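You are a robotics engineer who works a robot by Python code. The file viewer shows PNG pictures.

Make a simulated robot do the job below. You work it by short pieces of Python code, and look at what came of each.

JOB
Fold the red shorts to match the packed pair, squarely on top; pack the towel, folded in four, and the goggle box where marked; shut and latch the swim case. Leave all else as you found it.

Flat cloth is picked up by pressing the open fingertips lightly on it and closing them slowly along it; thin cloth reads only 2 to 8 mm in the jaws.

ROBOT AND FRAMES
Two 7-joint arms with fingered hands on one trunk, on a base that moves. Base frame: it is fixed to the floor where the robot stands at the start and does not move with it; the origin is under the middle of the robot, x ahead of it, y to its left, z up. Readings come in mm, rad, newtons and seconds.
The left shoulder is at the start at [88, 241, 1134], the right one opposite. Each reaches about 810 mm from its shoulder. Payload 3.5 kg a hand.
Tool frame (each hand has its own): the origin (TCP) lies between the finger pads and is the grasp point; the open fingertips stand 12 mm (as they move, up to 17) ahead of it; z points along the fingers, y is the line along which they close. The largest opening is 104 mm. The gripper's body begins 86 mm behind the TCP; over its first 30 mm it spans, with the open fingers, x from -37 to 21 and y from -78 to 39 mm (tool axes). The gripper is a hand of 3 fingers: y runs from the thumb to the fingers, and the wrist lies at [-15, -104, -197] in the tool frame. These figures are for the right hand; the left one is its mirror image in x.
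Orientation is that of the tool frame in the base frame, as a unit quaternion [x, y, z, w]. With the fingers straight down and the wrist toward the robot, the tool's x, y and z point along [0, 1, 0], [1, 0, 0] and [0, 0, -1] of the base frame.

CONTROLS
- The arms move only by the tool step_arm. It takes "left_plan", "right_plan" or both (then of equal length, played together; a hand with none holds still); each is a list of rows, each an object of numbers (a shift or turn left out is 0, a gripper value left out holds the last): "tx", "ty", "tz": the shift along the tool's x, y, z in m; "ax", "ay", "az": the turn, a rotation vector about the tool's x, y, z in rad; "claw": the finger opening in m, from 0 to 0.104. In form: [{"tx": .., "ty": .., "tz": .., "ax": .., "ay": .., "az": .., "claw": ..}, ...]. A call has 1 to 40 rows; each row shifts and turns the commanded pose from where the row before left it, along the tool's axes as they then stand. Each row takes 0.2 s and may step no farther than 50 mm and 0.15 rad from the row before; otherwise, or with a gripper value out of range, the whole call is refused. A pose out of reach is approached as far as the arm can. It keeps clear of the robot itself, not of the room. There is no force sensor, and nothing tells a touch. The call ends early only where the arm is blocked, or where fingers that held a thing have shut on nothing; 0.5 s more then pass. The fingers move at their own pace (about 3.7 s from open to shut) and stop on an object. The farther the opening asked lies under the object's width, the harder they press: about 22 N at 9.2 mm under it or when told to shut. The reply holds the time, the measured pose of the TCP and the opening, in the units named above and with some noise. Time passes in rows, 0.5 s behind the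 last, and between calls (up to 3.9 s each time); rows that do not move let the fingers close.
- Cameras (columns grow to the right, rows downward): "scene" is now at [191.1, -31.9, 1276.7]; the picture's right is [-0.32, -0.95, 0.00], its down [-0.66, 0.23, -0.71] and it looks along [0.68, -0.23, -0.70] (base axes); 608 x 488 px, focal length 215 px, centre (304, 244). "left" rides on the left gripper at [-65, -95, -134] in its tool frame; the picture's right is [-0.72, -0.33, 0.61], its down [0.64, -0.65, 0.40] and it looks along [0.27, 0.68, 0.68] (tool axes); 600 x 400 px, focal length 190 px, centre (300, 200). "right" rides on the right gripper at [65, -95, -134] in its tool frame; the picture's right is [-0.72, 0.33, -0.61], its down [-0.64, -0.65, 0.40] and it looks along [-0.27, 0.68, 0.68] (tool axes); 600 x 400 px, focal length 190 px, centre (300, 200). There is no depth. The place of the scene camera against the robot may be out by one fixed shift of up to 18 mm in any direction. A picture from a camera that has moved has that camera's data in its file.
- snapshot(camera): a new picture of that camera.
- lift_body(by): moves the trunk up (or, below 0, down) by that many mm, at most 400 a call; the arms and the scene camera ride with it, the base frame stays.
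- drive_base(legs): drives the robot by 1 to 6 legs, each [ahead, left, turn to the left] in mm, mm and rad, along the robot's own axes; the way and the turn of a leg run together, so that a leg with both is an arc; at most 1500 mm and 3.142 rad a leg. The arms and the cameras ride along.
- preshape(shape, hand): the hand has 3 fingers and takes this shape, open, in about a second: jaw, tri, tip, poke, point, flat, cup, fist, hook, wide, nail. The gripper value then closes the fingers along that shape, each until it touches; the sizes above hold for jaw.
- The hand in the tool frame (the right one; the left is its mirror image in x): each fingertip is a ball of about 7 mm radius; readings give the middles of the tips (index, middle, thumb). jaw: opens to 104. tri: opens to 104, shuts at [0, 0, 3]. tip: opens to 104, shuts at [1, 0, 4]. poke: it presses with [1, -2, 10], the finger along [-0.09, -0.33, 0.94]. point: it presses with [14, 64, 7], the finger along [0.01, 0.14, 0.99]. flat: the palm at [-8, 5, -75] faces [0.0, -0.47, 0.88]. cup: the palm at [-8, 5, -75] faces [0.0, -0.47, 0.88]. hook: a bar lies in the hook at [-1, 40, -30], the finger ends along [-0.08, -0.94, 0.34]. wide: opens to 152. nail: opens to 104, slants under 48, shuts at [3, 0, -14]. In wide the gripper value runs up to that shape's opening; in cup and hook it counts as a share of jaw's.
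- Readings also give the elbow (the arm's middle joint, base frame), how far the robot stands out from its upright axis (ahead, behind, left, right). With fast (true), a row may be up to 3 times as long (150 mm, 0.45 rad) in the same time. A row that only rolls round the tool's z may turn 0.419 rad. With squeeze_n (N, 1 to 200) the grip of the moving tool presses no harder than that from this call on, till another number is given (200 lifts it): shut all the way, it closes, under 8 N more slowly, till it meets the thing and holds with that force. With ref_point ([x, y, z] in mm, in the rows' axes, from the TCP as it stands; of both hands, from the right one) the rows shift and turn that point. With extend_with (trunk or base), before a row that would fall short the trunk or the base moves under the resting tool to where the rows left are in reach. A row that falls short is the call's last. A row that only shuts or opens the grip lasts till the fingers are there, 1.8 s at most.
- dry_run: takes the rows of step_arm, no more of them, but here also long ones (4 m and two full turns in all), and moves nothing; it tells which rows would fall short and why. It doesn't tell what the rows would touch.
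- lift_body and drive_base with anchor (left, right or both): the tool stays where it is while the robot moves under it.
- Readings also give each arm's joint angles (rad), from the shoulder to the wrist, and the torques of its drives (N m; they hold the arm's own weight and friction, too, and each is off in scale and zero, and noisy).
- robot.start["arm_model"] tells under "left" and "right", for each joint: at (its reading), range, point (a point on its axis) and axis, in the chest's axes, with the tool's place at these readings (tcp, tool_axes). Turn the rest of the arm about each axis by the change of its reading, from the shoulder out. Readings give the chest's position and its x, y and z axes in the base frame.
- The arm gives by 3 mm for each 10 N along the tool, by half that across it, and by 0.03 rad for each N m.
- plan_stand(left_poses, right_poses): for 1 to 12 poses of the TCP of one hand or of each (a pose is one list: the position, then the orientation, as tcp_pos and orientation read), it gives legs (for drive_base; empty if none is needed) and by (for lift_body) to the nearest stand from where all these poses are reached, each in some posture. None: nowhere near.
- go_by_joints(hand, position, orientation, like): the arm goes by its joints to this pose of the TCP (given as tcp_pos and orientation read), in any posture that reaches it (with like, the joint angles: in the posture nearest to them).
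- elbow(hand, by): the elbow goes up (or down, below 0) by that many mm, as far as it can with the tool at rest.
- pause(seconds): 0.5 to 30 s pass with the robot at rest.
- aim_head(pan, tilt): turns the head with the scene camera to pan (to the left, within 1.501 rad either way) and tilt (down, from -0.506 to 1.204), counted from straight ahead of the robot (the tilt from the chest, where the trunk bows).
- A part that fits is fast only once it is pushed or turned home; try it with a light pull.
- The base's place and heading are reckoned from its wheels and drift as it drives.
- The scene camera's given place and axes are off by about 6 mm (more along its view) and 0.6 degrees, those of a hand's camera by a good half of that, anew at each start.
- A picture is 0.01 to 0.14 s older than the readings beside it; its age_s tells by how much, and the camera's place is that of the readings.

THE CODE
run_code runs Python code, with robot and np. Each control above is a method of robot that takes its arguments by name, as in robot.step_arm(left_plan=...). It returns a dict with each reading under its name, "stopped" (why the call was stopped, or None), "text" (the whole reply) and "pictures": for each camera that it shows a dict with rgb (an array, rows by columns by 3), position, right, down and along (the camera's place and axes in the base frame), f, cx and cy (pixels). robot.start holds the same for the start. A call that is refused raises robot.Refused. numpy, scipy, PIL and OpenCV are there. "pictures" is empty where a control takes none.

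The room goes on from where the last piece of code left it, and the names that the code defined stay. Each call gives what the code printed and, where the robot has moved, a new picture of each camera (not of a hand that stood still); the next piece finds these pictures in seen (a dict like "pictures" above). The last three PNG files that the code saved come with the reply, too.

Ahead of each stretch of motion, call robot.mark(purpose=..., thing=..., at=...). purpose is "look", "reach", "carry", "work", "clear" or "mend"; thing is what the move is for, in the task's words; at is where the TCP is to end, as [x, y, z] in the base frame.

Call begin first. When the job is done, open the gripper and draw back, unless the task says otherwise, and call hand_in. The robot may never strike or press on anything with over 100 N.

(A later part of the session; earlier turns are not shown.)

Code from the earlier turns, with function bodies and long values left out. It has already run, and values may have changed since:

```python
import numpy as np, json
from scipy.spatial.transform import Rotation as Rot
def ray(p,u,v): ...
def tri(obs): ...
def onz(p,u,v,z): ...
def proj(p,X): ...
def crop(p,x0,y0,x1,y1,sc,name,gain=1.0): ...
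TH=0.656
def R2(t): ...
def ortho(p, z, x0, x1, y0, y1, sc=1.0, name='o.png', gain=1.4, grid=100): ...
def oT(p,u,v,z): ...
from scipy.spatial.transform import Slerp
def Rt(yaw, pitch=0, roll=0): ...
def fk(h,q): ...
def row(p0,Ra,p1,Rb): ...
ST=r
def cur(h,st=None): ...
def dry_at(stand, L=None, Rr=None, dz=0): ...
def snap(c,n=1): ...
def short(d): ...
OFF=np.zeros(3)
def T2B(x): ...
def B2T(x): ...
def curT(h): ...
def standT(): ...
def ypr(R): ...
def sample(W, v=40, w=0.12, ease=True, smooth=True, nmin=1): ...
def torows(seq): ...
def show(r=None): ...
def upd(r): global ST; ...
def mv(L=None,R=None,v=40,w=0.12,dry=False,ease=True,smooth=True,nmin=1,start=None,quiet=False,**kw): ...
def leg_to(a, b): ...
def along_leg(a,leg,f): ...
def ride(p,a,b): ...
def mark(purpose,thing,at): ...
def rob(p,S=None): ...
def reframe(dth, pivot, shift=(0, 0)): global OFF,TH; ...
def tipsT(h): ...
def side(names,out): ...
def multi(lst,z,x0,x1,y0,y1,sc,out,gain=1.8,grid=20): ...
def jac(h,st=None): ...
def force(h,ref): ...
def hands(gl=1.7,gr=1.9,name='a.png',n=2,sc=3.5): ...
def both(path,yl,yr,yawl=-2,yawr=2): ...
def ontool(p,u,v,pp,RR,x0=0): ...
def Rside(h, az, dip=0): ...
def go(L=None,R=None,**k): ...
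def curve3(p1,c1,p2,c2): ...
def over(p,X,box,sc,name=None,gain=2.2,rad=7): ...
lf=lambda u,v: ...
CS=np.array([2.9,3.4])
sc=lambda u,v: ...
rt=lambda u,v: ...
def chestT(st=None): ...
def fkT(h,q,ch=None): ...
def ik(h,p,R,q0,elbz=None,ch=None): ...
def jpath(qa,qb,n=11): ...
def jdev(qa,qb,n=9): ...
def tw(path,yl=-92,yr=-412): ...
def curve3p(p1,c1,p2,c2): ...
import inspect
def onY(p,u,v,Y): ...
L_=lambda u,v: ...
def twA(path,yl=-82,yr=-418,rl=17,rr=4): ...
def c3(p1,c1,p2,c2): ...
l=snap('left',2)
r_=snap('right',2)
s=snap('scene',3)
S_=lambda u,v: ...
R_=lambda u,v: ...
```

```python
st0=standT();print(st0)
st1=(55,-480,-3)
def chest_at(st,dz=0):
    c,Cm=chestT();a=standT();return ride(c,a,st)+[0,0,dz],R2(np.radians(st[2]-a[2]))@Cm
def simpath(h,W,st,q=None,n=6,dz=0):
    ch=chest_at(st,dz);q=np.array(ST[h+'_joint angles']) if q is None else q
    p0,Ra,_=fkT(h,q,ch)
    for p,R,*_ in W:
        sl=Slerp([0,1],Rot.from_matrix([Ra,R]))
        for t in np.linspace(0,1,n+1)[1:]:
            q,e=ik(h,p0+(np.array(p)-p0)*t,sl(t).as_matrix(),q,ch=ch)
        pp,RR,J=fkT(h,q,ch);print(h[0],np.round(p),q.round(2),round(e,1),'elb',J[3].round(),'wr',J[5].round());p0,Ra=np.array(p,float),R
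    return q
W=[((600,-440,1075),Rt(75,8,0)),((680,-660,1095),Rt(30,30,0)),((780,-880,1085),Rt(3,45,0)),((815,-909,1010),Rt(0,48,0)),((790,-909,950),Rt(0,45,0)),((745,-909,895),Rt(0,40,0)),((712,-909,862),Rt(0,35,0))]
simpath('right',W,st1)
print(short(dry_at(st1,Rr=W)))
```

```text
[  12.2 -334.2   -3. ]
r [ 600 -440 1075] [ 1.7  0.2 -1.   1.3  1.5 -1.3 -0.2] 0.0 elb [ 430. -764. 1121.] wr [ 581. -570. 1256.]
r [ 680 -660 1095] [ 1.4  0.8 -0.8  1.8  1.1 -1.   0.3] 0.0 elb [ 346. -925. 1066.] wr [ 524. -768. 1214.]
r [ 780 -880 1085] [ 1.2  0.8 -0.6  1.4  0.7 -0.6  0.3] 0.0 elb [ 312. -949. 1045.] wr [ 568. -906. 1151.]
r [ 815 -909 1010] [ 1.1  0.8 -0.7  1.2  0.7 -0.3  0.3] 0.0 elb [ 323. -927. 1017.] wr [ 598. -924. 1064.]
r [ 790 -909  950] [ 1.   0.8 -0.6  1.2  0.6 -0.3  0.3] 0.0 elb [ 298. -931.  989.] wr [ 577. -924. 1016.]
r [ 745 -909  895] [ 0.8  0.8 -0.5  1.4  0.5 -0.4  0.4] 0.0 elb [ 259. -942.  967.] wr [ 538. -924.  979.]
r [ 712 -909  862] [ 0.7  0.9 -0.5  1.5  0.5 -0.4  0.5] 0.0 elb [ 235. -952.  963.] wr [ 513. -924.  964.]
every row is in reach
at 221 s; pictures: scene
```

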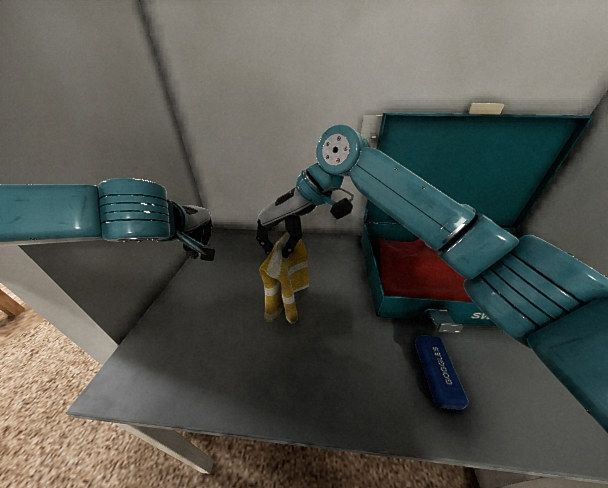

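```python
for st,by in(((55,-480,-3),-70),((55,-480,-3),-100),((55,-455,-3),-70)):
    ch=chest_at(st);q=np.array(ST['right_joint angles']);p,R,J=fkT('right',q,ch)
    q1=q.copy()
    for b in np.linspace(0,by,8)[1:]: q1,e=ik('right',p,R,q1,elbz=J[3][2]+b,ch=ch)
    print(st,by,q1.round(2),fkT('right',q1,ch)[2][3].round())
    q2=simpath('right',W,st,q=q1)
    G=[((690,-900,930),Rt(0,20,0)),((470,-620,930),Rt(80,0,0)),((440,-584,816),Rt(90,0,0)),((470,-620,960),Rt(80,0,0)),((610,-909,940),Rt(0,0,0)),((610,-909,825),Rt(0,0,0))]
    simpath('right',G,st,q=q2)
```

```text
(55, -480, -3) -70 [ 1.3 -0.4 -0.3  1.1  0.7 -1.8 -0.8] [ 397. -613. 1041.]
r [ 600 -440 1075] [ 1.4 -0.3 -0.1  1.3  0.7 -1.9 -0.6] 0.0 elb [ 405. -629. 1046.] wr [ 581. -570. 1256.]
r [ 680 -660 1095] [ 1.1 -0.1  0.2  1.8  0.5 -1.7 -0.4] 0.0 elb [ 388. -713.  975.] wr [ 524. -768. 1214.]
r [ 780 -880 1085] [ 1.1  0.1  0.4  1.4  0.4 -1.1 -0.6] 0.0 elb [ 385. -781.  979.] wr [ 568. -906. 1151.]
r [ 815 -909 1010] [ 1.1  0.1  0.5  1.2  0.6 -0.8 -0.8] 0.0 elb [ 374. -789.  966.] wr [ 598. -924. 1064.]
r [ 790 -909  950] [ 0.9  0.1  0.5  1.2  0.6 -0.8 -0.8] 0.0 elb [ 349. -783.  932.] wr [ 577. -924. 1016.]
r [ 745 -909  895] [ 0.8  0.1  0.5  1.4  0.6 -0.9 -0.8] 0.0 elb [ 315. -776.  898.] wr [ 538. -924.  979.]
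r [ 712 -909  862] [ 0.7  0.1  0.5  1.5  0.6 -0.9 -0.7] 0.0 elb [ 293. -772.  882.] wr [ 513. -924.  964.]
r [ 690 -900  930] [ 0.9  0.1  0.4  1.6  0.3 -1.4 -0.5] 0.0 elb [ 334. -789.  918.] wr [ 524. -915. 1080.]
r [ 470 -620  930] [ 0.8  0.3 -0.2  2.1  1.2 -2.  -0.5] 0.0 elb [ 314. -811.  909.] wr [ 467. -725. 1127.]
r [ 440 -584  816] [ 0.5  0.3 -0.4  2.1  1.1 -1.8 -0.8] 0.0 elb [ 249. -808.  867.] wr [ 455. -688. 1013.]
r [ 470 -620  960] [ 0.9  0.3 -0.3  2.1  1.3 -2.  -0.3] 0.0 elb [ 334. -821.  931.] wr [ 467. -725. 1157.]
r [ 610 -909  940] [ 0.8  0.6  0.   1.7  0.7 -1.7  0. ] 0.0 elb [ 293. -908.  956.] wr [ 506. -924. 1137.]
r [ 610 -909  825] [ 0.6  0.6  0.1  1.6  0.6 -1.4 -0.1] 0.0 elb [ 251. -890.  910.] wr [ 506. -924. 1022.]
(55, -480, -3) -100 [ 1.3 -0.4 -0.3  1.1  0.7 -1.9 -0.8] [ 397. -613. 1041.]
r [ 600 -440 1075] [ 1.4 -0.3 -0.1  1.3  0.7 -1.9 -0.6] 0.0 elb [ 405. -629. 1046.] wr [ 581. -570. 1256.]
r [ 680 -660 1095] [ 1.1 -0.1  0.2  1.8  0.5 -1.7 -0.4] 0.0 elb [ 388. -713.  975.] wr [ 524. -768. 1214.]
r [ 780 -880 1085] [ 1.1  0.1  0.4  1.4  0.4 -1.1 -0.6] 0.0 elb [ 385. -781.  979.] wr [ 568. -906. 1151.]
r [ 815 -909 1010] [ 1.1  0.1  0.5  1.2  0.6 -0.8 -0.8] 0.0 elb [ 374. -789.  966.] wr [ 598. -924. 1064.]
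r [ 790 -909  950] [ 0.9  0.1  0.5  1.2  0.6 -0.8 -0.8] 0.0 elb [ 349. -783.  932.] wr [ 577. -924. 1016.]
r [ 745 -909  895] [ 0.8  0.1  0.5  1.4  0.6 -0.9 -0.8] 0.0 elb [ 315. -776.  898.] wr [ 538. -924.  979.]
r [ 712 -909  862] [ 0.7  0.1  0.5  1.5  0.6 -0.9 -0.7] 0.0 elb [ 293. -772.  882.] wr [ 513. -924.  964.]
r [ 690 -900  930] [ 0.9  0.1  0.4  1.6  0.3 -1.4 -0.5] 0.0 elb [ 334. -789.  918.] wr [ 524. -915. 1080.]
r [ 470 -620  930] [ 0.8  0.3 -0.2  2.1  1.2 -2.  -0.5] 0.0 elb [ 314. -811.  909.] wr [ 467. -725. 1127.]
r [ 440 -584  816] [ 0.5  0.3 -0.4  2.1  1.1 -1.8 -0.8] 0.0 elb [ 249. -808.  867.] wr [ 455. -688. 1013.]
r [ 470 -620  960] [ 0.9  0.3 -0.3  2.1  1.3 -2.  -0.3] 0.0 elb [ 334. -821.  931.] wr [ 467. -725. 1157.]
r [ 610 -909  940] [ 0.8  0.6  0.   1.7  0.7 -1.7  0. ] 0.0 elb [ 293. -908.  956.] wr [ 506. -924. 1137.]
r [ 610 -909  825] [ 0.6  0.6  0.1  1.6  0.6 -1.4 -0.1] 0.0 elb [ 251. -890.  910.] wr [ 506. -924. 1022.]
(55, -455, -3) -70 [ 1.3 -0.4 -0.3  1.1  0.7 -1.8 -0.8] [ 397. -588. 1041.]
r [ 600 -440 1075] [ 1.3 -0.3 -0.1  1.4  0.7 -2.  -0.6] 0.0 elb [ 407. -616. 1041.] wr [ 581. -570. 1256.]
r [ 680 -660 1095] [ 1.1 -0.1  0.2  1.8  0.5 -1.7 -0.4] 0.0 elb [ 390. -701.  977.] wr [ 524. -768. 1214.]
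r [ 780 -880 1085] [ 1.2  0.1  0.5  1.4  0.5 -1.1 -0.6] 0.0 elb [ 387. -769.  988.] wr [ 568. -906. 1151.]
r [ 815 -909 1010] [ 1.1  0.2  0.5  1.1  0.6 -0.8 -0.8] 0.0 elb [ 378. -776.  977.] wr [ 598. -924. 1064.]
r [ 790 -909  950] [ 1.   0.1  0.5  1.2  0.7 -0.8 -0.9] 0.0 elb [ 355. -770.  942.] wr [ 577. -924. 1016.]
r [ 745 -909  895] [ 0.8  0.1  0.6  1.3  0.7 -0.9 -0.8] 0.0 elb [ 322. -762.  907.] wr [ 538. -924.  979.]
r [ 712 -909  862] [ 0.7  0.1  0.6  1.4  0.6 -1.  -0.8] 0.0 elb [ 300. -759.  889.] wr [ 513. -924.  964.]
r [ 690 -900  930] [ 0.9  0.2  0.5  1.6  0.3 -1.4 -0.5] 0.0 elb [ 337. -776.  925.] wr [ 524. -915. 1080.]
r [ 470 -620  930] [ 0.8  0.3 -0.2  2.1  1.2 -2.  -0.5] 0.0 elb [ 308. -804.  911.] wr [ 467. -725. 1127.]
r [ 440 -584  816] [ 0.5  0.3 -0.3  2.1  1.1 -1.8 -0.8] 0.0 elb [ 242. -798.  869.] wr [ 455. -688. 1013.]
r [ 470 -620  960] [ 0.9  0.4 -0.2  2.1  1.3 -2.  -0.4] 0.0 elb [ 326. -815.  933.] wr [ 467. -725. 1157.]
r [ 610 -909  940] [ 0.9  0.7  0.1  1.6  0.7 -1.7 -0.1] 0.0 elb [ 289. -893.  963.] wr [ 506. -924. 1137.]
r [ 610 -909  825] [ 0.6  0.6  0.1  1.6  0.6 -1.4 -0.1] 0.0 elb [ 251. -875.  918.] wr [ 506. -924. 1022.]
at 221 s; pictures: none, as the robot has not moved
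```

```python
mark('carry','towel',(780,-890,1085))
leg=leg_to(standT(),(55,-480,-3));print(leg)
r=upd(robot.drive_base(legs=[leg]));show(r)
if not r.get('stopped'):
    r=upd(robot.elbow(hand='right',by=-35));show(r)
    W=[((600,-435,1070),Rt(78,6,0)),((680,-660,1098),Rt(32,28,0))]
    simpath('right',W+[((780,-890,1085),Rt(2,45,0)),((815,-909,1010),Rt(0,48,0)),((712,-909,862),Rt(0,35,0))],standT())
```

```text
[50.389622362507836, -143.3261725708967, 0.0006401224401701636]
left [ 611.9 -208.7  985.2] ypr [-0.2 11.9 17.2] w 23.1 elb [ 336.9   -7.1 1181. ] q [2.093, 1.04, -1.883, 2.196, 0.784, -1.426, 1.225]
right [ 591.4 -400.8  999.4] ypr [88.4  1.1 -0.1] w 12.8 elb [ 429.7 -708.8 1104. ] q [1.621, -0.021, -1.07, 1.096, 1.548, -1.375, -0.555]
t 223.0 stand [  52.8 -478.9   -3.2] chest [381.2, -300.8, 1136.2] [0.1582, 0.1058, 0.9817] out [600.0, 240.0, 550.0, 300.0]
left [ 611.7 -208.9  985.6] ypr [-0.2 11.9 17.1] w 23.1 elb [ 336.9   -7.1 1181. ] q [2.093, 1.04, -1.881, 2.196, 0.785, -1.426, 1.225]
right [ 590.9 -400.8  999.6] ypr [88.4  1.1  0. ] w 12.8 elb [ 423.7 -686.8 1075. ] q [1.503, -0.108, -0.82, 1.096, 1.304, -1.534, -0.578]
t 224.1 stand [  52.9 -479.4   -3.2] chest [381.2, -301.1, 1136.0] [0.1579, 0.1059, 0.9818] out [600.0, 240.0, 550.0, 300.0]
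r [ 600 -435 1070] [ 1.6 -0.  -0.7  1.2  1.3 -1.6 -0.4] 0.0 elb [ 428. -721. 1092.] wr [ 589. -560. 1255.]
r [ 680 -660 1098] [ 1.2  0.5 -0.4  1.8  0.9 -1.3  0.1] 0.0 elb [ 368. -871. 1019.] wr [ 531. -771. 1223.]
r [ 780 -890 1085] [ 1.1  0.6 -0.2  1.4  0.7 -0.8  0. ] 0.0 elb [ 333. -904.  998.] wr [ 567. -913. 1151.]
r [ 815 -909 1010] [ 1.   0.6 -0.2  1.2  0.8 -0.5 -0.1] 0.0 elb [ 334. -889.  982.] wr [ 598. -924. 1064.]
r [ 712 -909  862] [ 0.6  0.6 -0.1  1.5  0.7 -0.6 -0. ] 0.0 elb [ 238. -906.  916.] wr [ 513. -924.  964.]
at 224 s; pictures: scene, right, left
```

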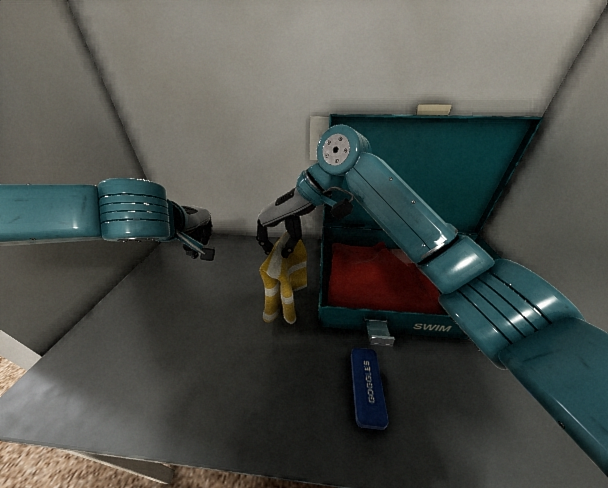

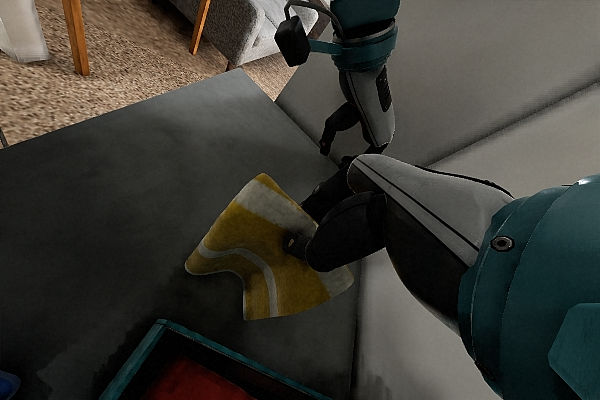

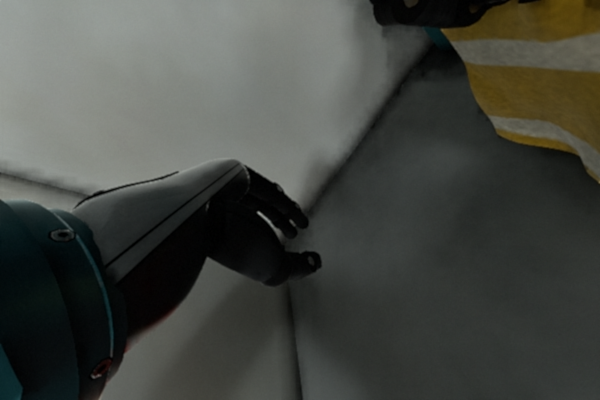

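```python
s=snap('scene',3);r_=snap('right',2)
multi([s],880,500,940,-1040,-420,1.6,'a.png',1.6,20)
multi([r_],880,480,720,-600,-420,3,'b.png',2.2,20)
multi([s],798,280,620,-1040,-420,1.6,'c.png',1.6,20)
```

```text
at 226 s; pictures: a.png, b.png, c.png
```

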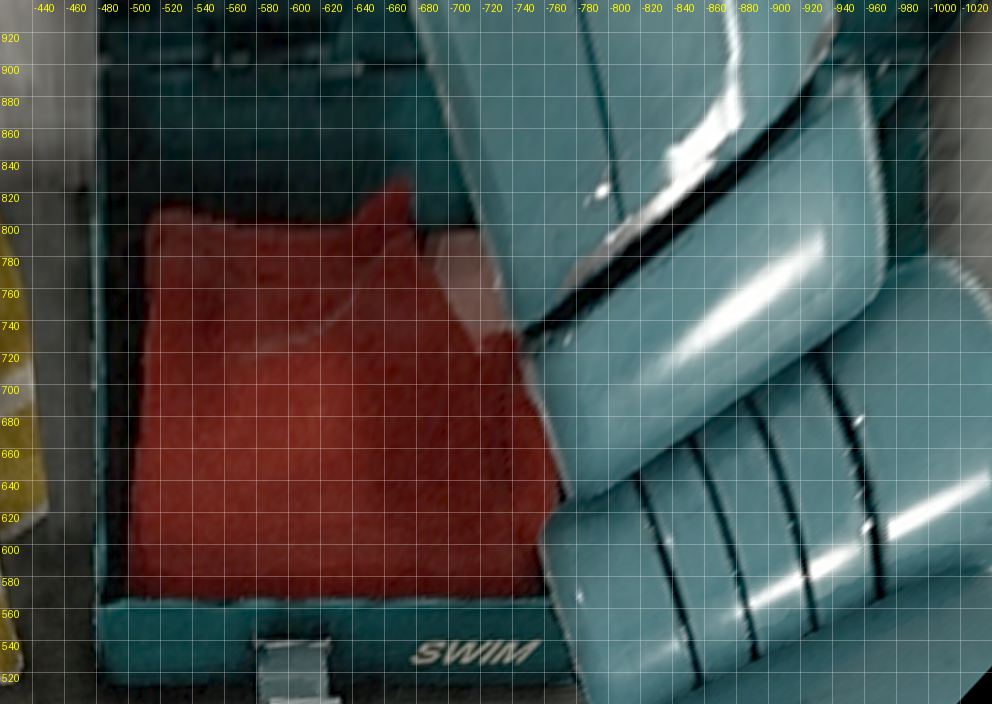

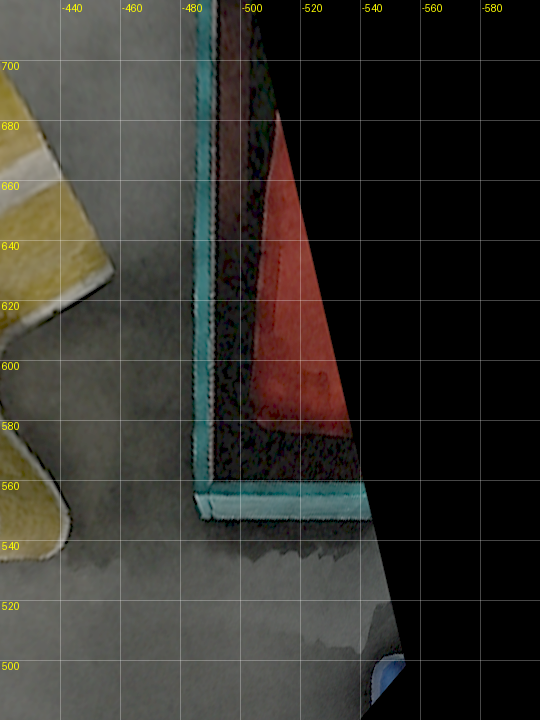

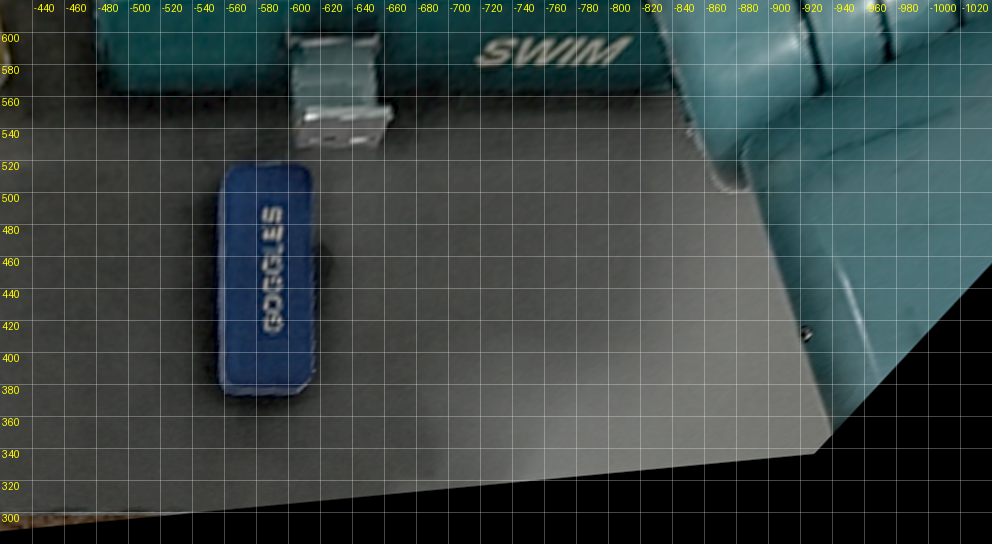

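```python
W=[((597,-420,1065),Rt(80,5,0)),((625,-520,1098),Rt(60,15,0)),((685,-670,1100),Rt(30,30,0))]
r=go(R=W,v=36,w=0.11)
if r is not None and not r.get('stopped'):
    simpath('right',[((780,-895,1085),Rt(1,45,0)),((815,-909,1010),Rt(0,48,0)),((712,-909,862),Rt(0,35,0))],standT())
```

```text
["right joints allow a turn about the tool's z of: [1.396, -1.92]"]
left [ 611.8 -208.9  985.3] ypr [-0.2 11.9 17.1] w 23.1 elb [ 336.9   -7.1 1181. ] q [2.093, 1.04, -1.881, 2.196, 0.785, -1.426, 1.225]
right [ 685.2 -670.3 1100. ] ypr [30.1 29.9  0. ] w 9.0 elb [ 356.6 -899.1 1035. ] q [1.276, 0.613, -0.531, 1.761, 1.002, -1.176, 0.166]
t 229.5 stand [  52.9 -479.4   -3.2] chest [381.3, -300.9, 1136.1] [0.158, 0.106, 0.9817] out [680.0, 240.0, 550.0, 480.0]
r [ 780 -895 1085] [ 1.1  0.7 -0.4  1.4  0.7 -0.7  0.1] 0.0 elb [ 322. -926. 1015.] wr [ 567. -914. 1151.]
r [ 815 -909 1010] [ 1.1  0.6 -0.4  1.2  0.7 -0.4  0. ] 0.0 elb [ 328. -907.  996.] wr [ 598. -924. 1064.]
r [ 712 -909  862] [ 0.6  0.8 -0.3  1.5  0.6 -0.5  0.2] 0.0 elb [ 235. -930.  936.] wr [ 513. -924.  964.]
at 230 s; pictures: scene, right
```

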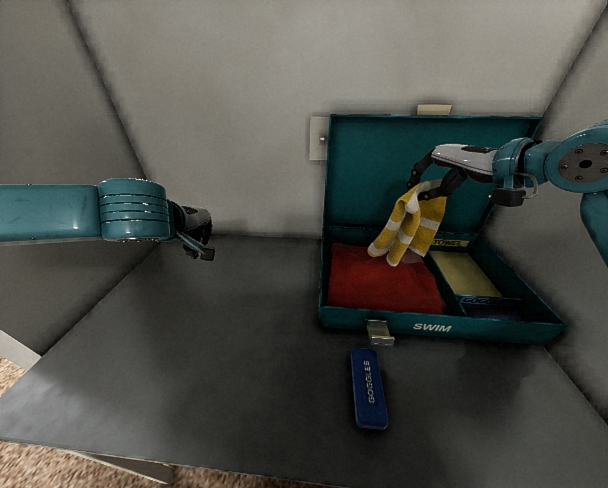

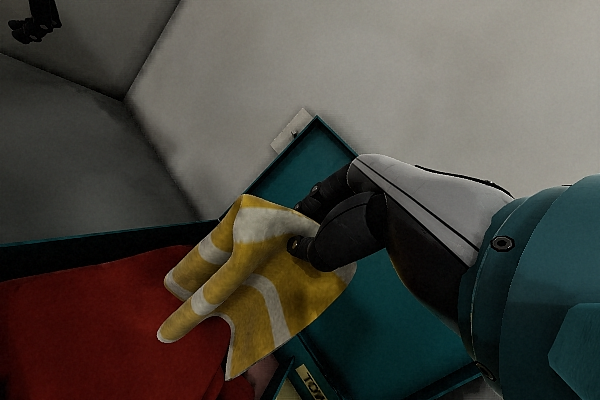

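```python
s=snap('scene',3);r_=snap('right',2)
crop(r_,140,170,400,400,4.5,'a.png',2.0)
crop(s,350,160,480,290,8,'b.png',1.5)
crop(s,410,215,580,355,7,'c.png',1.9)
```

```text
at 232 s; pictures: a.png, b.png, c.png
```

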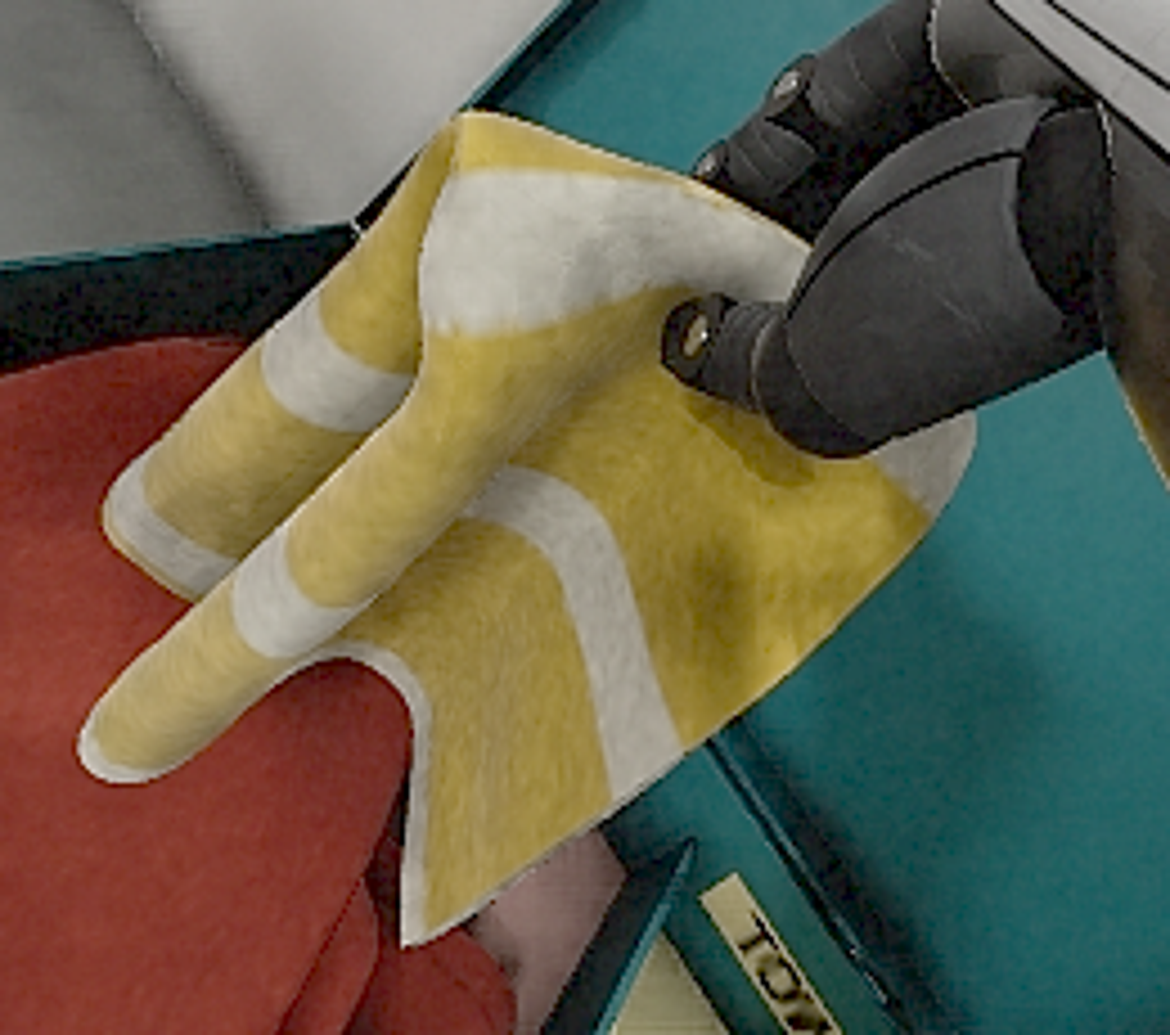

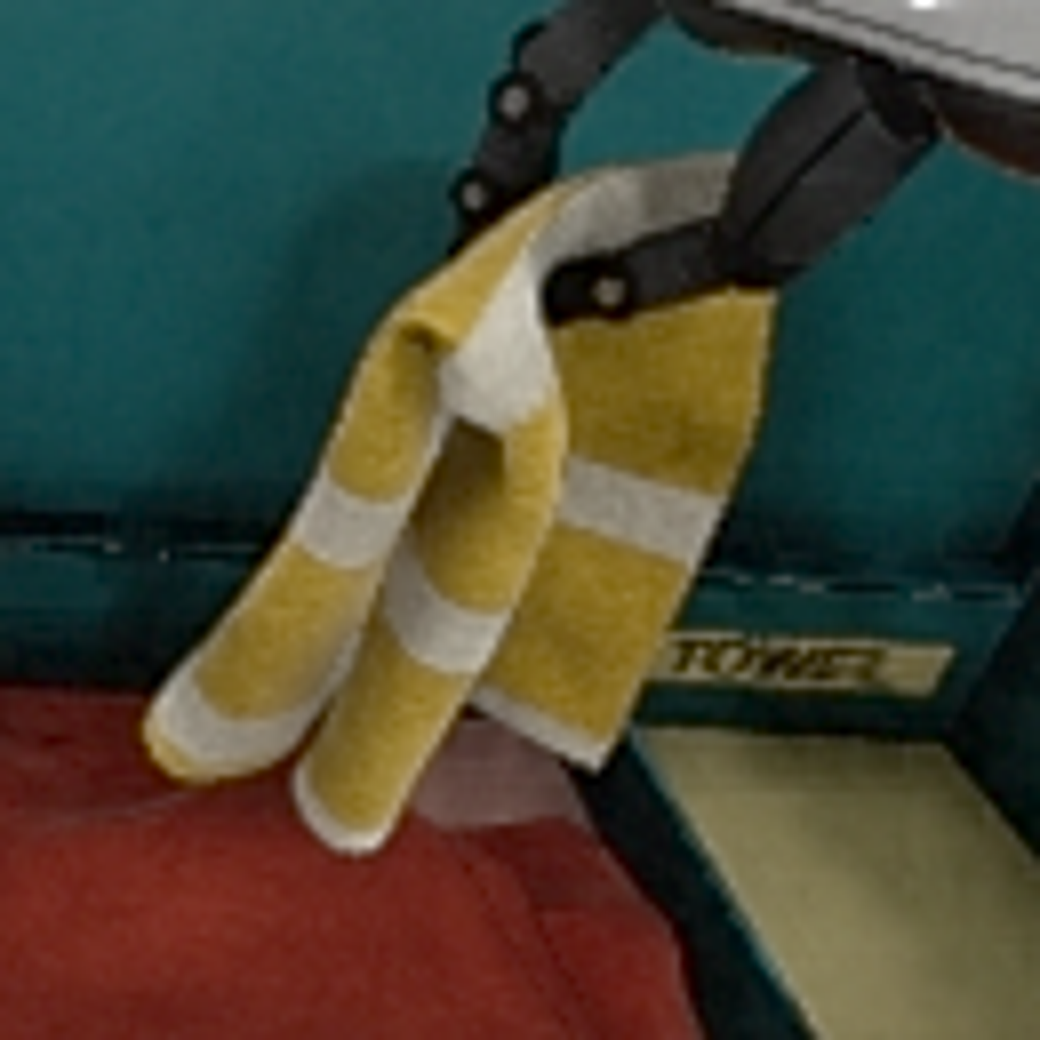

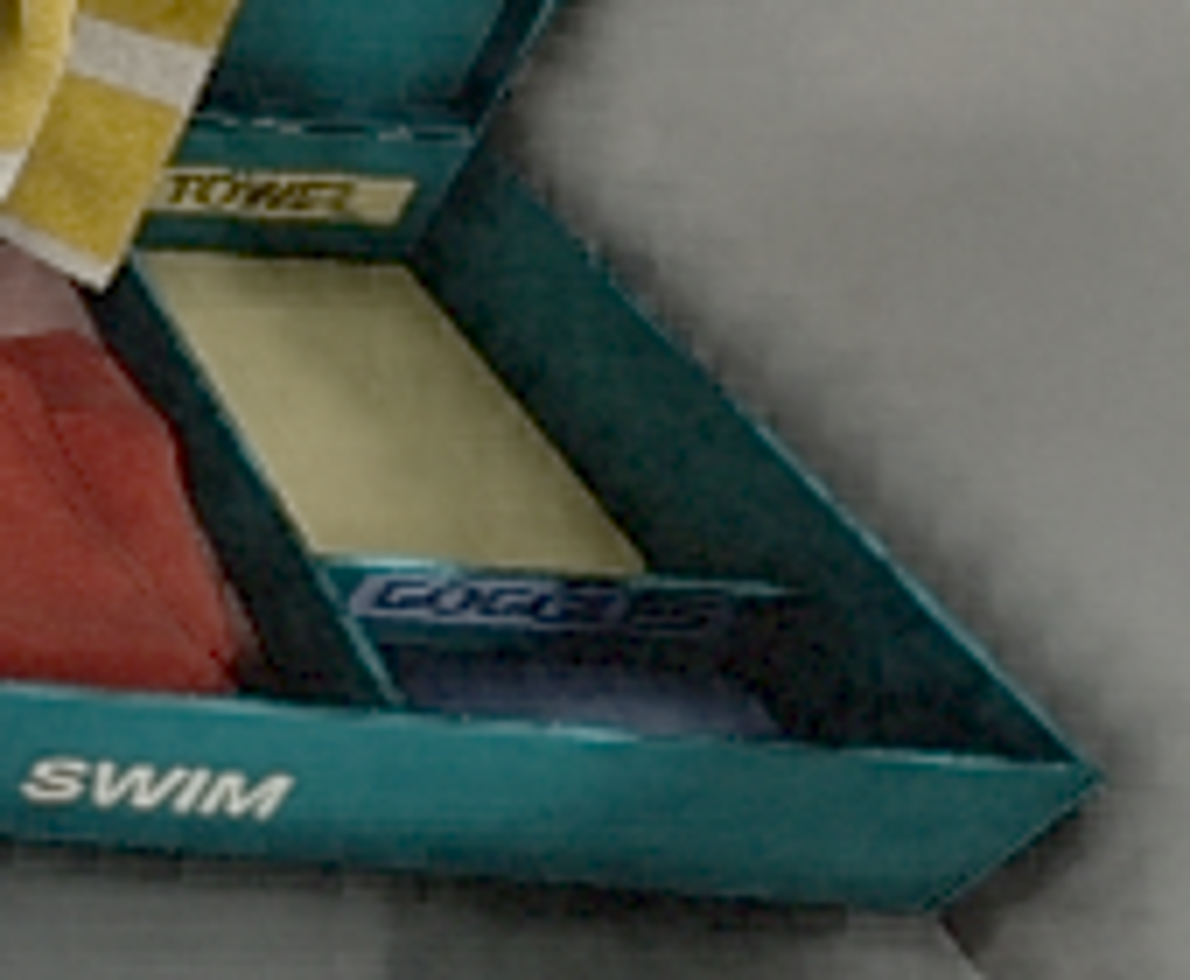

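```python
mark('look','towel',curT('right')[0])
r=upd(robot.aim_head(pan=-0.3,tilt=1.2))
s=snap('scene',3);crop(s,0,0,608,488,2,'a.png',1.8);print(B2T(np.array(s['position'])))
```

```text
[ 212.1 -507.4 1240.2]
at 233 s; pictures: scene, a.png
```

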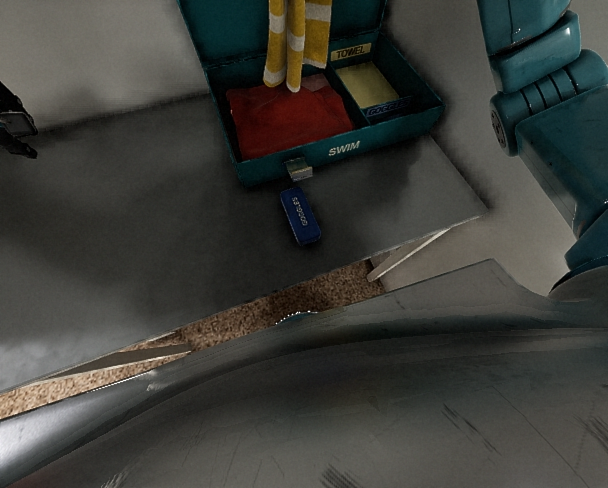

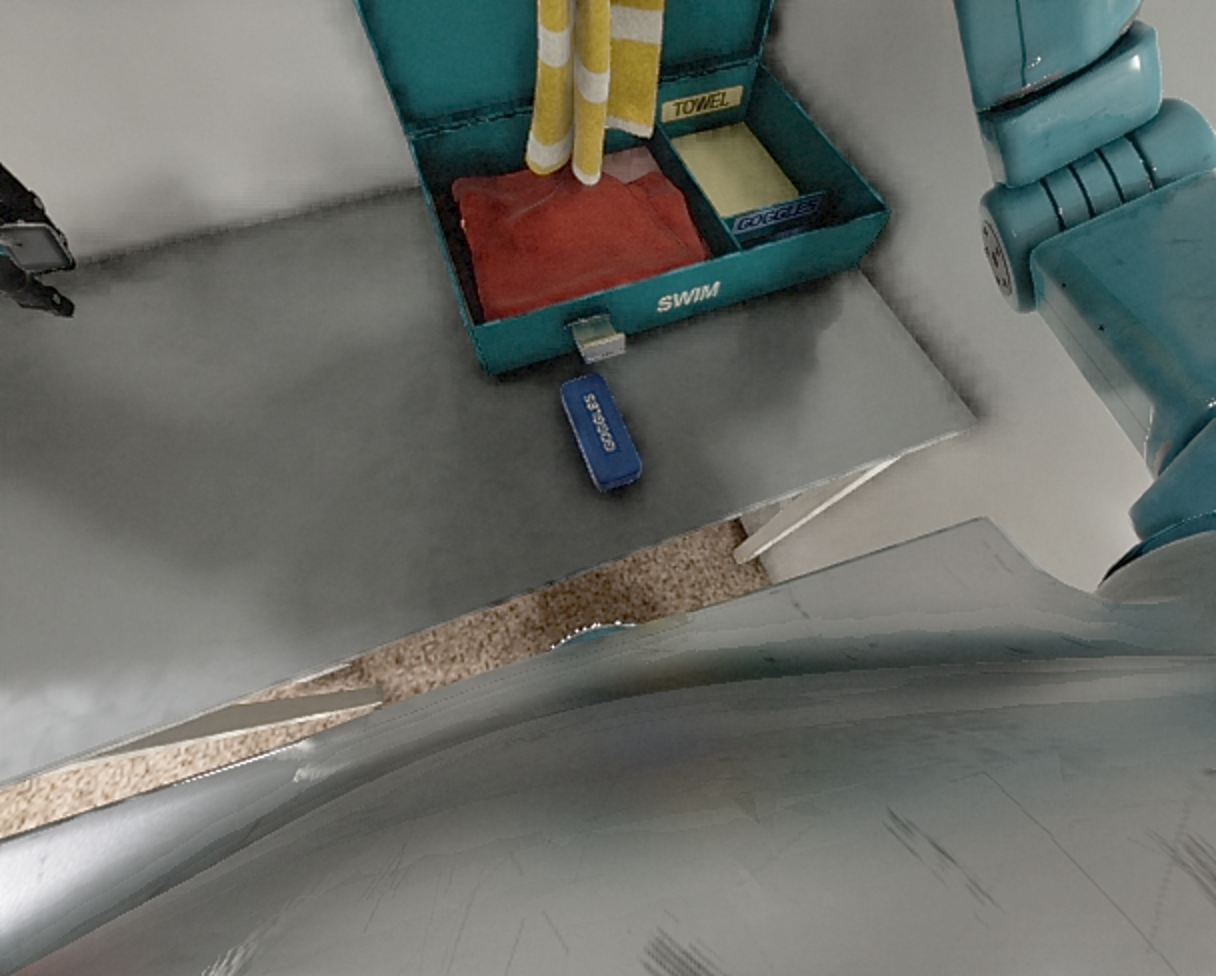

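```python
for u,v in[(300,312),(277,323),(318,313),(300,319)]: print([oT(s,u,v,z).round() for z in(0,250,798,1100)])
print(oT(s,300,285,798), oT(s,370,279,0),oT(s,486,213,798))
Wd=[((800,-895,1075),Rt(0,15,0)),((848,-909,1000),Rt(0,10,0)),((800,-909,930),Rt(0,22,0)),((750,-909,885),Rt(0,33,0)),((712,-909,862),Rt(0,35,0))]
for st,dz in(((105,-510,-3),0),((110,-500,4),0),((110,-500,4),60)):
    print(st,dz,short(dry_at(st,Rr=Wd,dz=dz)))
    ch=chest_at(st,dz);q=np.array(ST['right_joint angles']);p,R,J=fkT('right',q,ch);q1=q.copy()
    for b in np.linspace(0,-50,8)[1:]: q1,e=ik('right',p,R,q1,elbz=J[3][2]+b,ch=ch)
    print('after elbow',fkT('right',q1,ch)[2][3].round(),'sh',J[0].round())
    simpath('right',Wd,st,q=q1,dz=dz)
```

```text
[array([ 296., -515.,    0.]), array([ 279., -513.,  250.]), array([ 242., -510.,  798.]), array([ 222., -508., 1100.])]
[array([ 285., -379.,    0.]), array([ 271., -405.,  250.]), array([ 238., -461.,  798.]), array([ 220., -493., 1100.])]
[array([ 256., -606.,    0.]), array([ 247., -586.,  250.]), array([ 228., -542.,  798.]), array([ 217., -518., 1100.])]
[array([ 261., -502.,    0.]), array([ 251., -503.,  250.]), array([ 230., -506.,  798.]), array([ 218., -507., 1100.])]
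[ 291.7 -528.1  798. ] [ 326.4 -959.4    0. ] [ 298.5 -993.2  798. ]
(105, -510, -3) 0 every row is in reach
after elbow [ 432. -839.  985.] sh [ 184. -688. 1132.]
r [ 800 -895 1075] [ 1.4  0.4 -0.1  1.3  0.5 -1.5 -0. ] 0.0 elb [ 441. -887. 1051.] wr [ 648. -910. 1239.]
r [ 848 -909 1000] [ 1.5  0.3 -0.2  0.8  0.5 -1.2 -0.2] 0.0 elb [ 456. -868. 1075.] wr [ 711. -924. 1176.]
r [ 800 -909  930] [ 0.9  0.4 -0.1  1.4  0.5 -1.1 -0.1] 0.0 elb [ 381. -891.  949.] wr [ 629. -924. 1074.]
r [ 750 -909  885] [ 0.6  0.4  0.1  1.7  0.5 -0.8 -0.1] 0.0 elb [ 298. -890.  888.] wr [ 555. -924.  994.]
r [ 712 -909  862] [ 0.4  0.4  0.1  1.8  0.6 -0.8 -0.1] 0.0 elb [ 252. -889.  870.] wr [ 513. -924.  964.]
(110, -500, 4) 0 every row is in reach
after elbow [ 475. -787.  985.] sh [ 211. -667. 1132.]
r [ 800 -895 1075] [ 1.2  0.6 -0.   1.4  0.5 -1.6 -0. ] 0.0 elb [ 459. -885. 1034.] wr [ 648. -910. 1239.]
r [ 848 -909 1000] [ 1.3  0.5 -0.1  1.   0.5 -1.4 -0.2] 0.0 elb [ 471. -869. 1042.] wr [ 711. -924. 1176.]
r [ 800 -909  930] [ 0.8  0.6  0.1  1.5  0.6 -1.2 -0.1] 0.0 elb [ 389. -884.  935.] wr [ 629. -924. 1074.]
r [ 750 -909  885] [ 0.4  0.5  0.3  1.8  0.6 -0.9 -0.2] 0.0 elb [ 304. -875.  879.] wr [ 555. -924.  994.]
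r [ 712 -909  862] [ 0.2  0.4  0.4  1.9  0.7 -0.8 -0.2] 0.0 elb [ 257. -870.  865.] wr [ 513. -924.  964.]
(110, -500, 4) 60 every row is in reach
after elbow [ 475. -787. 1045.] sh [ 211. -667. 1192.]
r [ 800 -895 1075] [ 1.1  0.6  0.1  1.5  0.5 -1.5 -0.1] 0.0 elb [ 440. -883. 1054.] wr [ 648. -910. 1239.]
r [ 848 -909 1000] [ 1.2  0.5 -0.   1.1  0.5 -1.2 -0.2] 0.0 elb [ 459. -865. 1069.] wr [ 711. -924. 1176.]
r [ 800 -909  930] [ 0.7  0.5  0.2  1.5  0.6 -1.  -0.2] 0.0 elb [ 372. -874.  975.] wr [ 629. -924. 1074.]
r [ 750 -909  885] [ 0.3  0.5  0.3  1.6  0.7 -0.7 -0.2] 0.0 elb [ 288. -867.  930.] wr [ 555. -924.  994.]
r [ 712 -909  862] [ 0.2  0.4  0.3  1.7  0.7 -0.6 -0.3] 0.0 elb [ 243. -866.  921.] wr [ 513. -924.  964.]
at 233 s; pictures: scene
```

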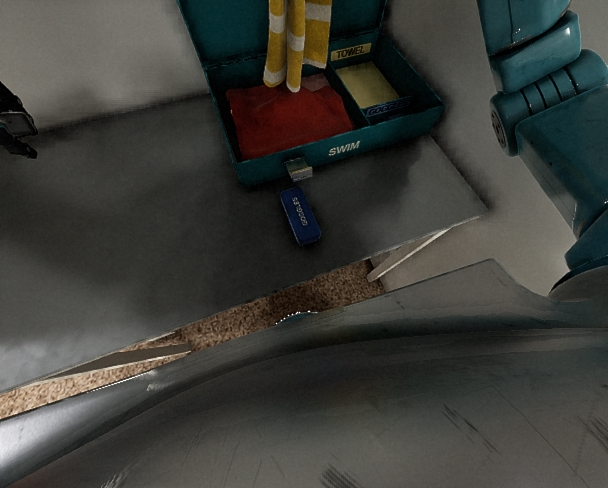

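```python
mark('carry','towel',(815,-900,1085))
upd(robot.aim_head(pan=-0.72,tilt=0.62))
leg=leg_to(standT(),(98,-472,4));print(leg)
r=upd(robot.drive_base(legs=[leg]));show(r)
def swivel(h='right'):
    p,R,J=fkT(h,np.array(ST[h+'_joint angles']));S,E,Wr=J[0],J[3],J[5];n=(Wr-S)/np.linalg.norm(Wr-S)
    o=np.cross(n,[0,0,1]);o/=np.linalg.norm(o);d=np.cross(n,o);e=E-S
    return np.degrees(np.arctan2(e@d,e@o)),S,np.linalg.norm(E-S),np.linalg.norm(Wr-E)
def elb_at(p,R,sw,S=None):
    a,S0,l1,l2=swivel();S=S0 if S is None else S
    Wr=np.array(p)+R@np.array([-15,-104,-197]);D=np.linalg.norm(Wr-S);n=(Wr-S)/D
    x=(l1**2-l2**2+D**2)/(2*D);rr=np.sqrt(max(l1**2-x*x,0));o=np.cross(n,[0,0,1]);o/=np.linalg.norm(o);d=np.cross(n,o)
    return (S+x*n+rr*(np.cos(np.radians(sw))*o+np.sin(np.radians(sw))*d)).round(),round(D)
sw=swivel();print(sw)
for p,R in [((770,-750,1098),Rt(15,18,0))]+Wd: print(p,elb_at(p,R,sw[0]),elb_at(p,R,sw[0]-10))
```

```text
[45.1328710347737, 7.031263975896551, 0.12481317007977324]
left [ 619.3 -134.4  985. ] ypr [ 6.8 11.9 17.1] w 23.1 elb [ 321.4   32.1 1181. ] q [2.093, 1.04, -1.881, 2.196, 0.785, -1.426, 1.225]
right [ 748.6 -583.4 1099.8] ypr [37.2 29.8  0.1] w 8.8 elb [ 450.5 -850.9 1035. ] q [1.276, 0.613, -0.532, 1.761, 1.002, -1.178, 0.166]
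t 235.6 stand [  95.8 -472.7    4. ] chest [407.2, -260.8, 1136.0] [0.1439, 0.1249, 0.9817] out [680.0, 240.0, 550.0, 480.0]
(np.float64(42.76891530018505), array([ 198. , -638.5, 1132.2]), np.float64(343.44035841583207), np.float64(279.8465581865547))
(770, -750, 1098) (array([ 425., -889., 1070.]), 469) (array([ 410., -906., 1097.]), 469)
(800, -895, 1075) (array([ 413., -903., 1088.]), 537) (array([ 400., -915., 1109.]), 537)
(848, -909, 1000) (array([ 452., -865., 1088.]), 589) (array([ 446., -874., 1102.]), 589)
(800, -909, 930) (array([ 366., -899.,  984.]), 521) (array([ 358., -916., 1007.]), 521)
(750, -909, 885) (array([ 286., -895.,  922.]), 478) (array([ 279., -917.,  948.]), 478)
(712, -909, 862) (array([ 244., -887.,  900.]), 458) (array([ 237., -911.,  927.]), 458)
at 236 s; pictures: scene, right, left
```

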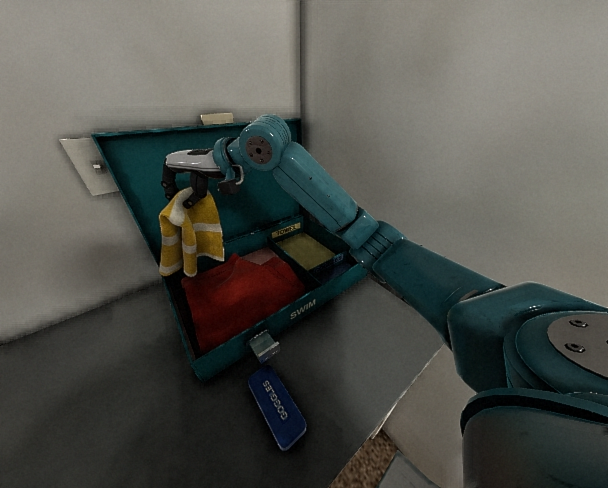

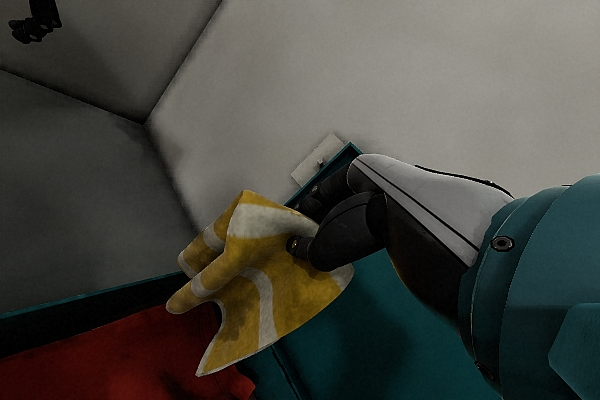

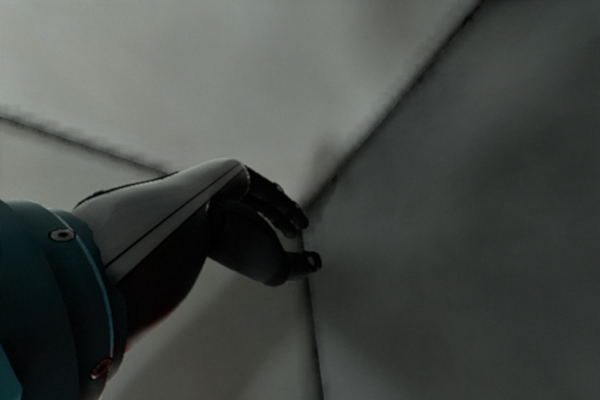

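```python
W=[((780,-750,1098),Rt(16,16,0)),((815,-900,1078),Rt(0,8,0))]
r=go(R=W,v=34,w=0.1)
print(swivel()[0])
```

```text
["right joints allow a turn about the tool's z of: [1.396, -0.524]"]
left [ 619.2 -134.5  985.2] ypr [ 6.8 11.9 17.1] w 23.1 elb [ 321.4   32.1 1181. ] q [2.093, 1.04, -1.881, 2.196, 0.785, -1.426, 1.225]
right [ 814.5 -900.1 1077.8] ypr [ 0.1  8.1 -0.1] w 6.4 elb [ 444.2 -887.5 1115. ] q [1.581, 0.766, -0.548, 0.976, 0.871, -1.389, -0.021]
t 242.1 stand [  96.  -472.7    4. ] chest [407.4, -261.0, 1136.1] [0.1438, 0.1246, 0.9817] out [730.0, 240.0, 550.0, 530.0]
43.85359172799683
at 242 s; pictures: scene, right
```

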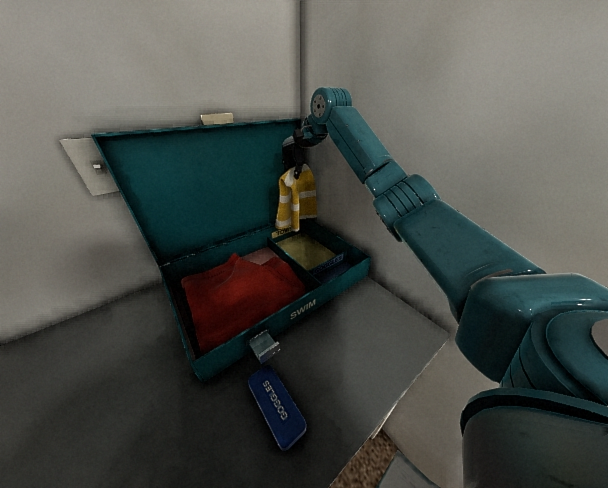

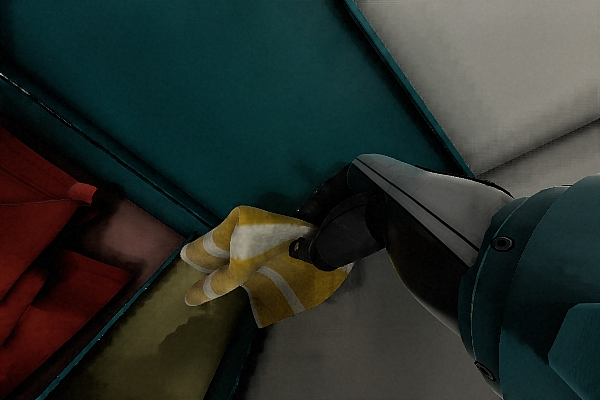

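```python
s=snap('scene',3);r_=snap('right',2)
crop(r_,60,130,400,400,3.6,'a.png',2.2)
crop(s,250,120,400,300,6,'b.png',1.7)
```

```text
at 243 s; pictures: a.png, b.png
```

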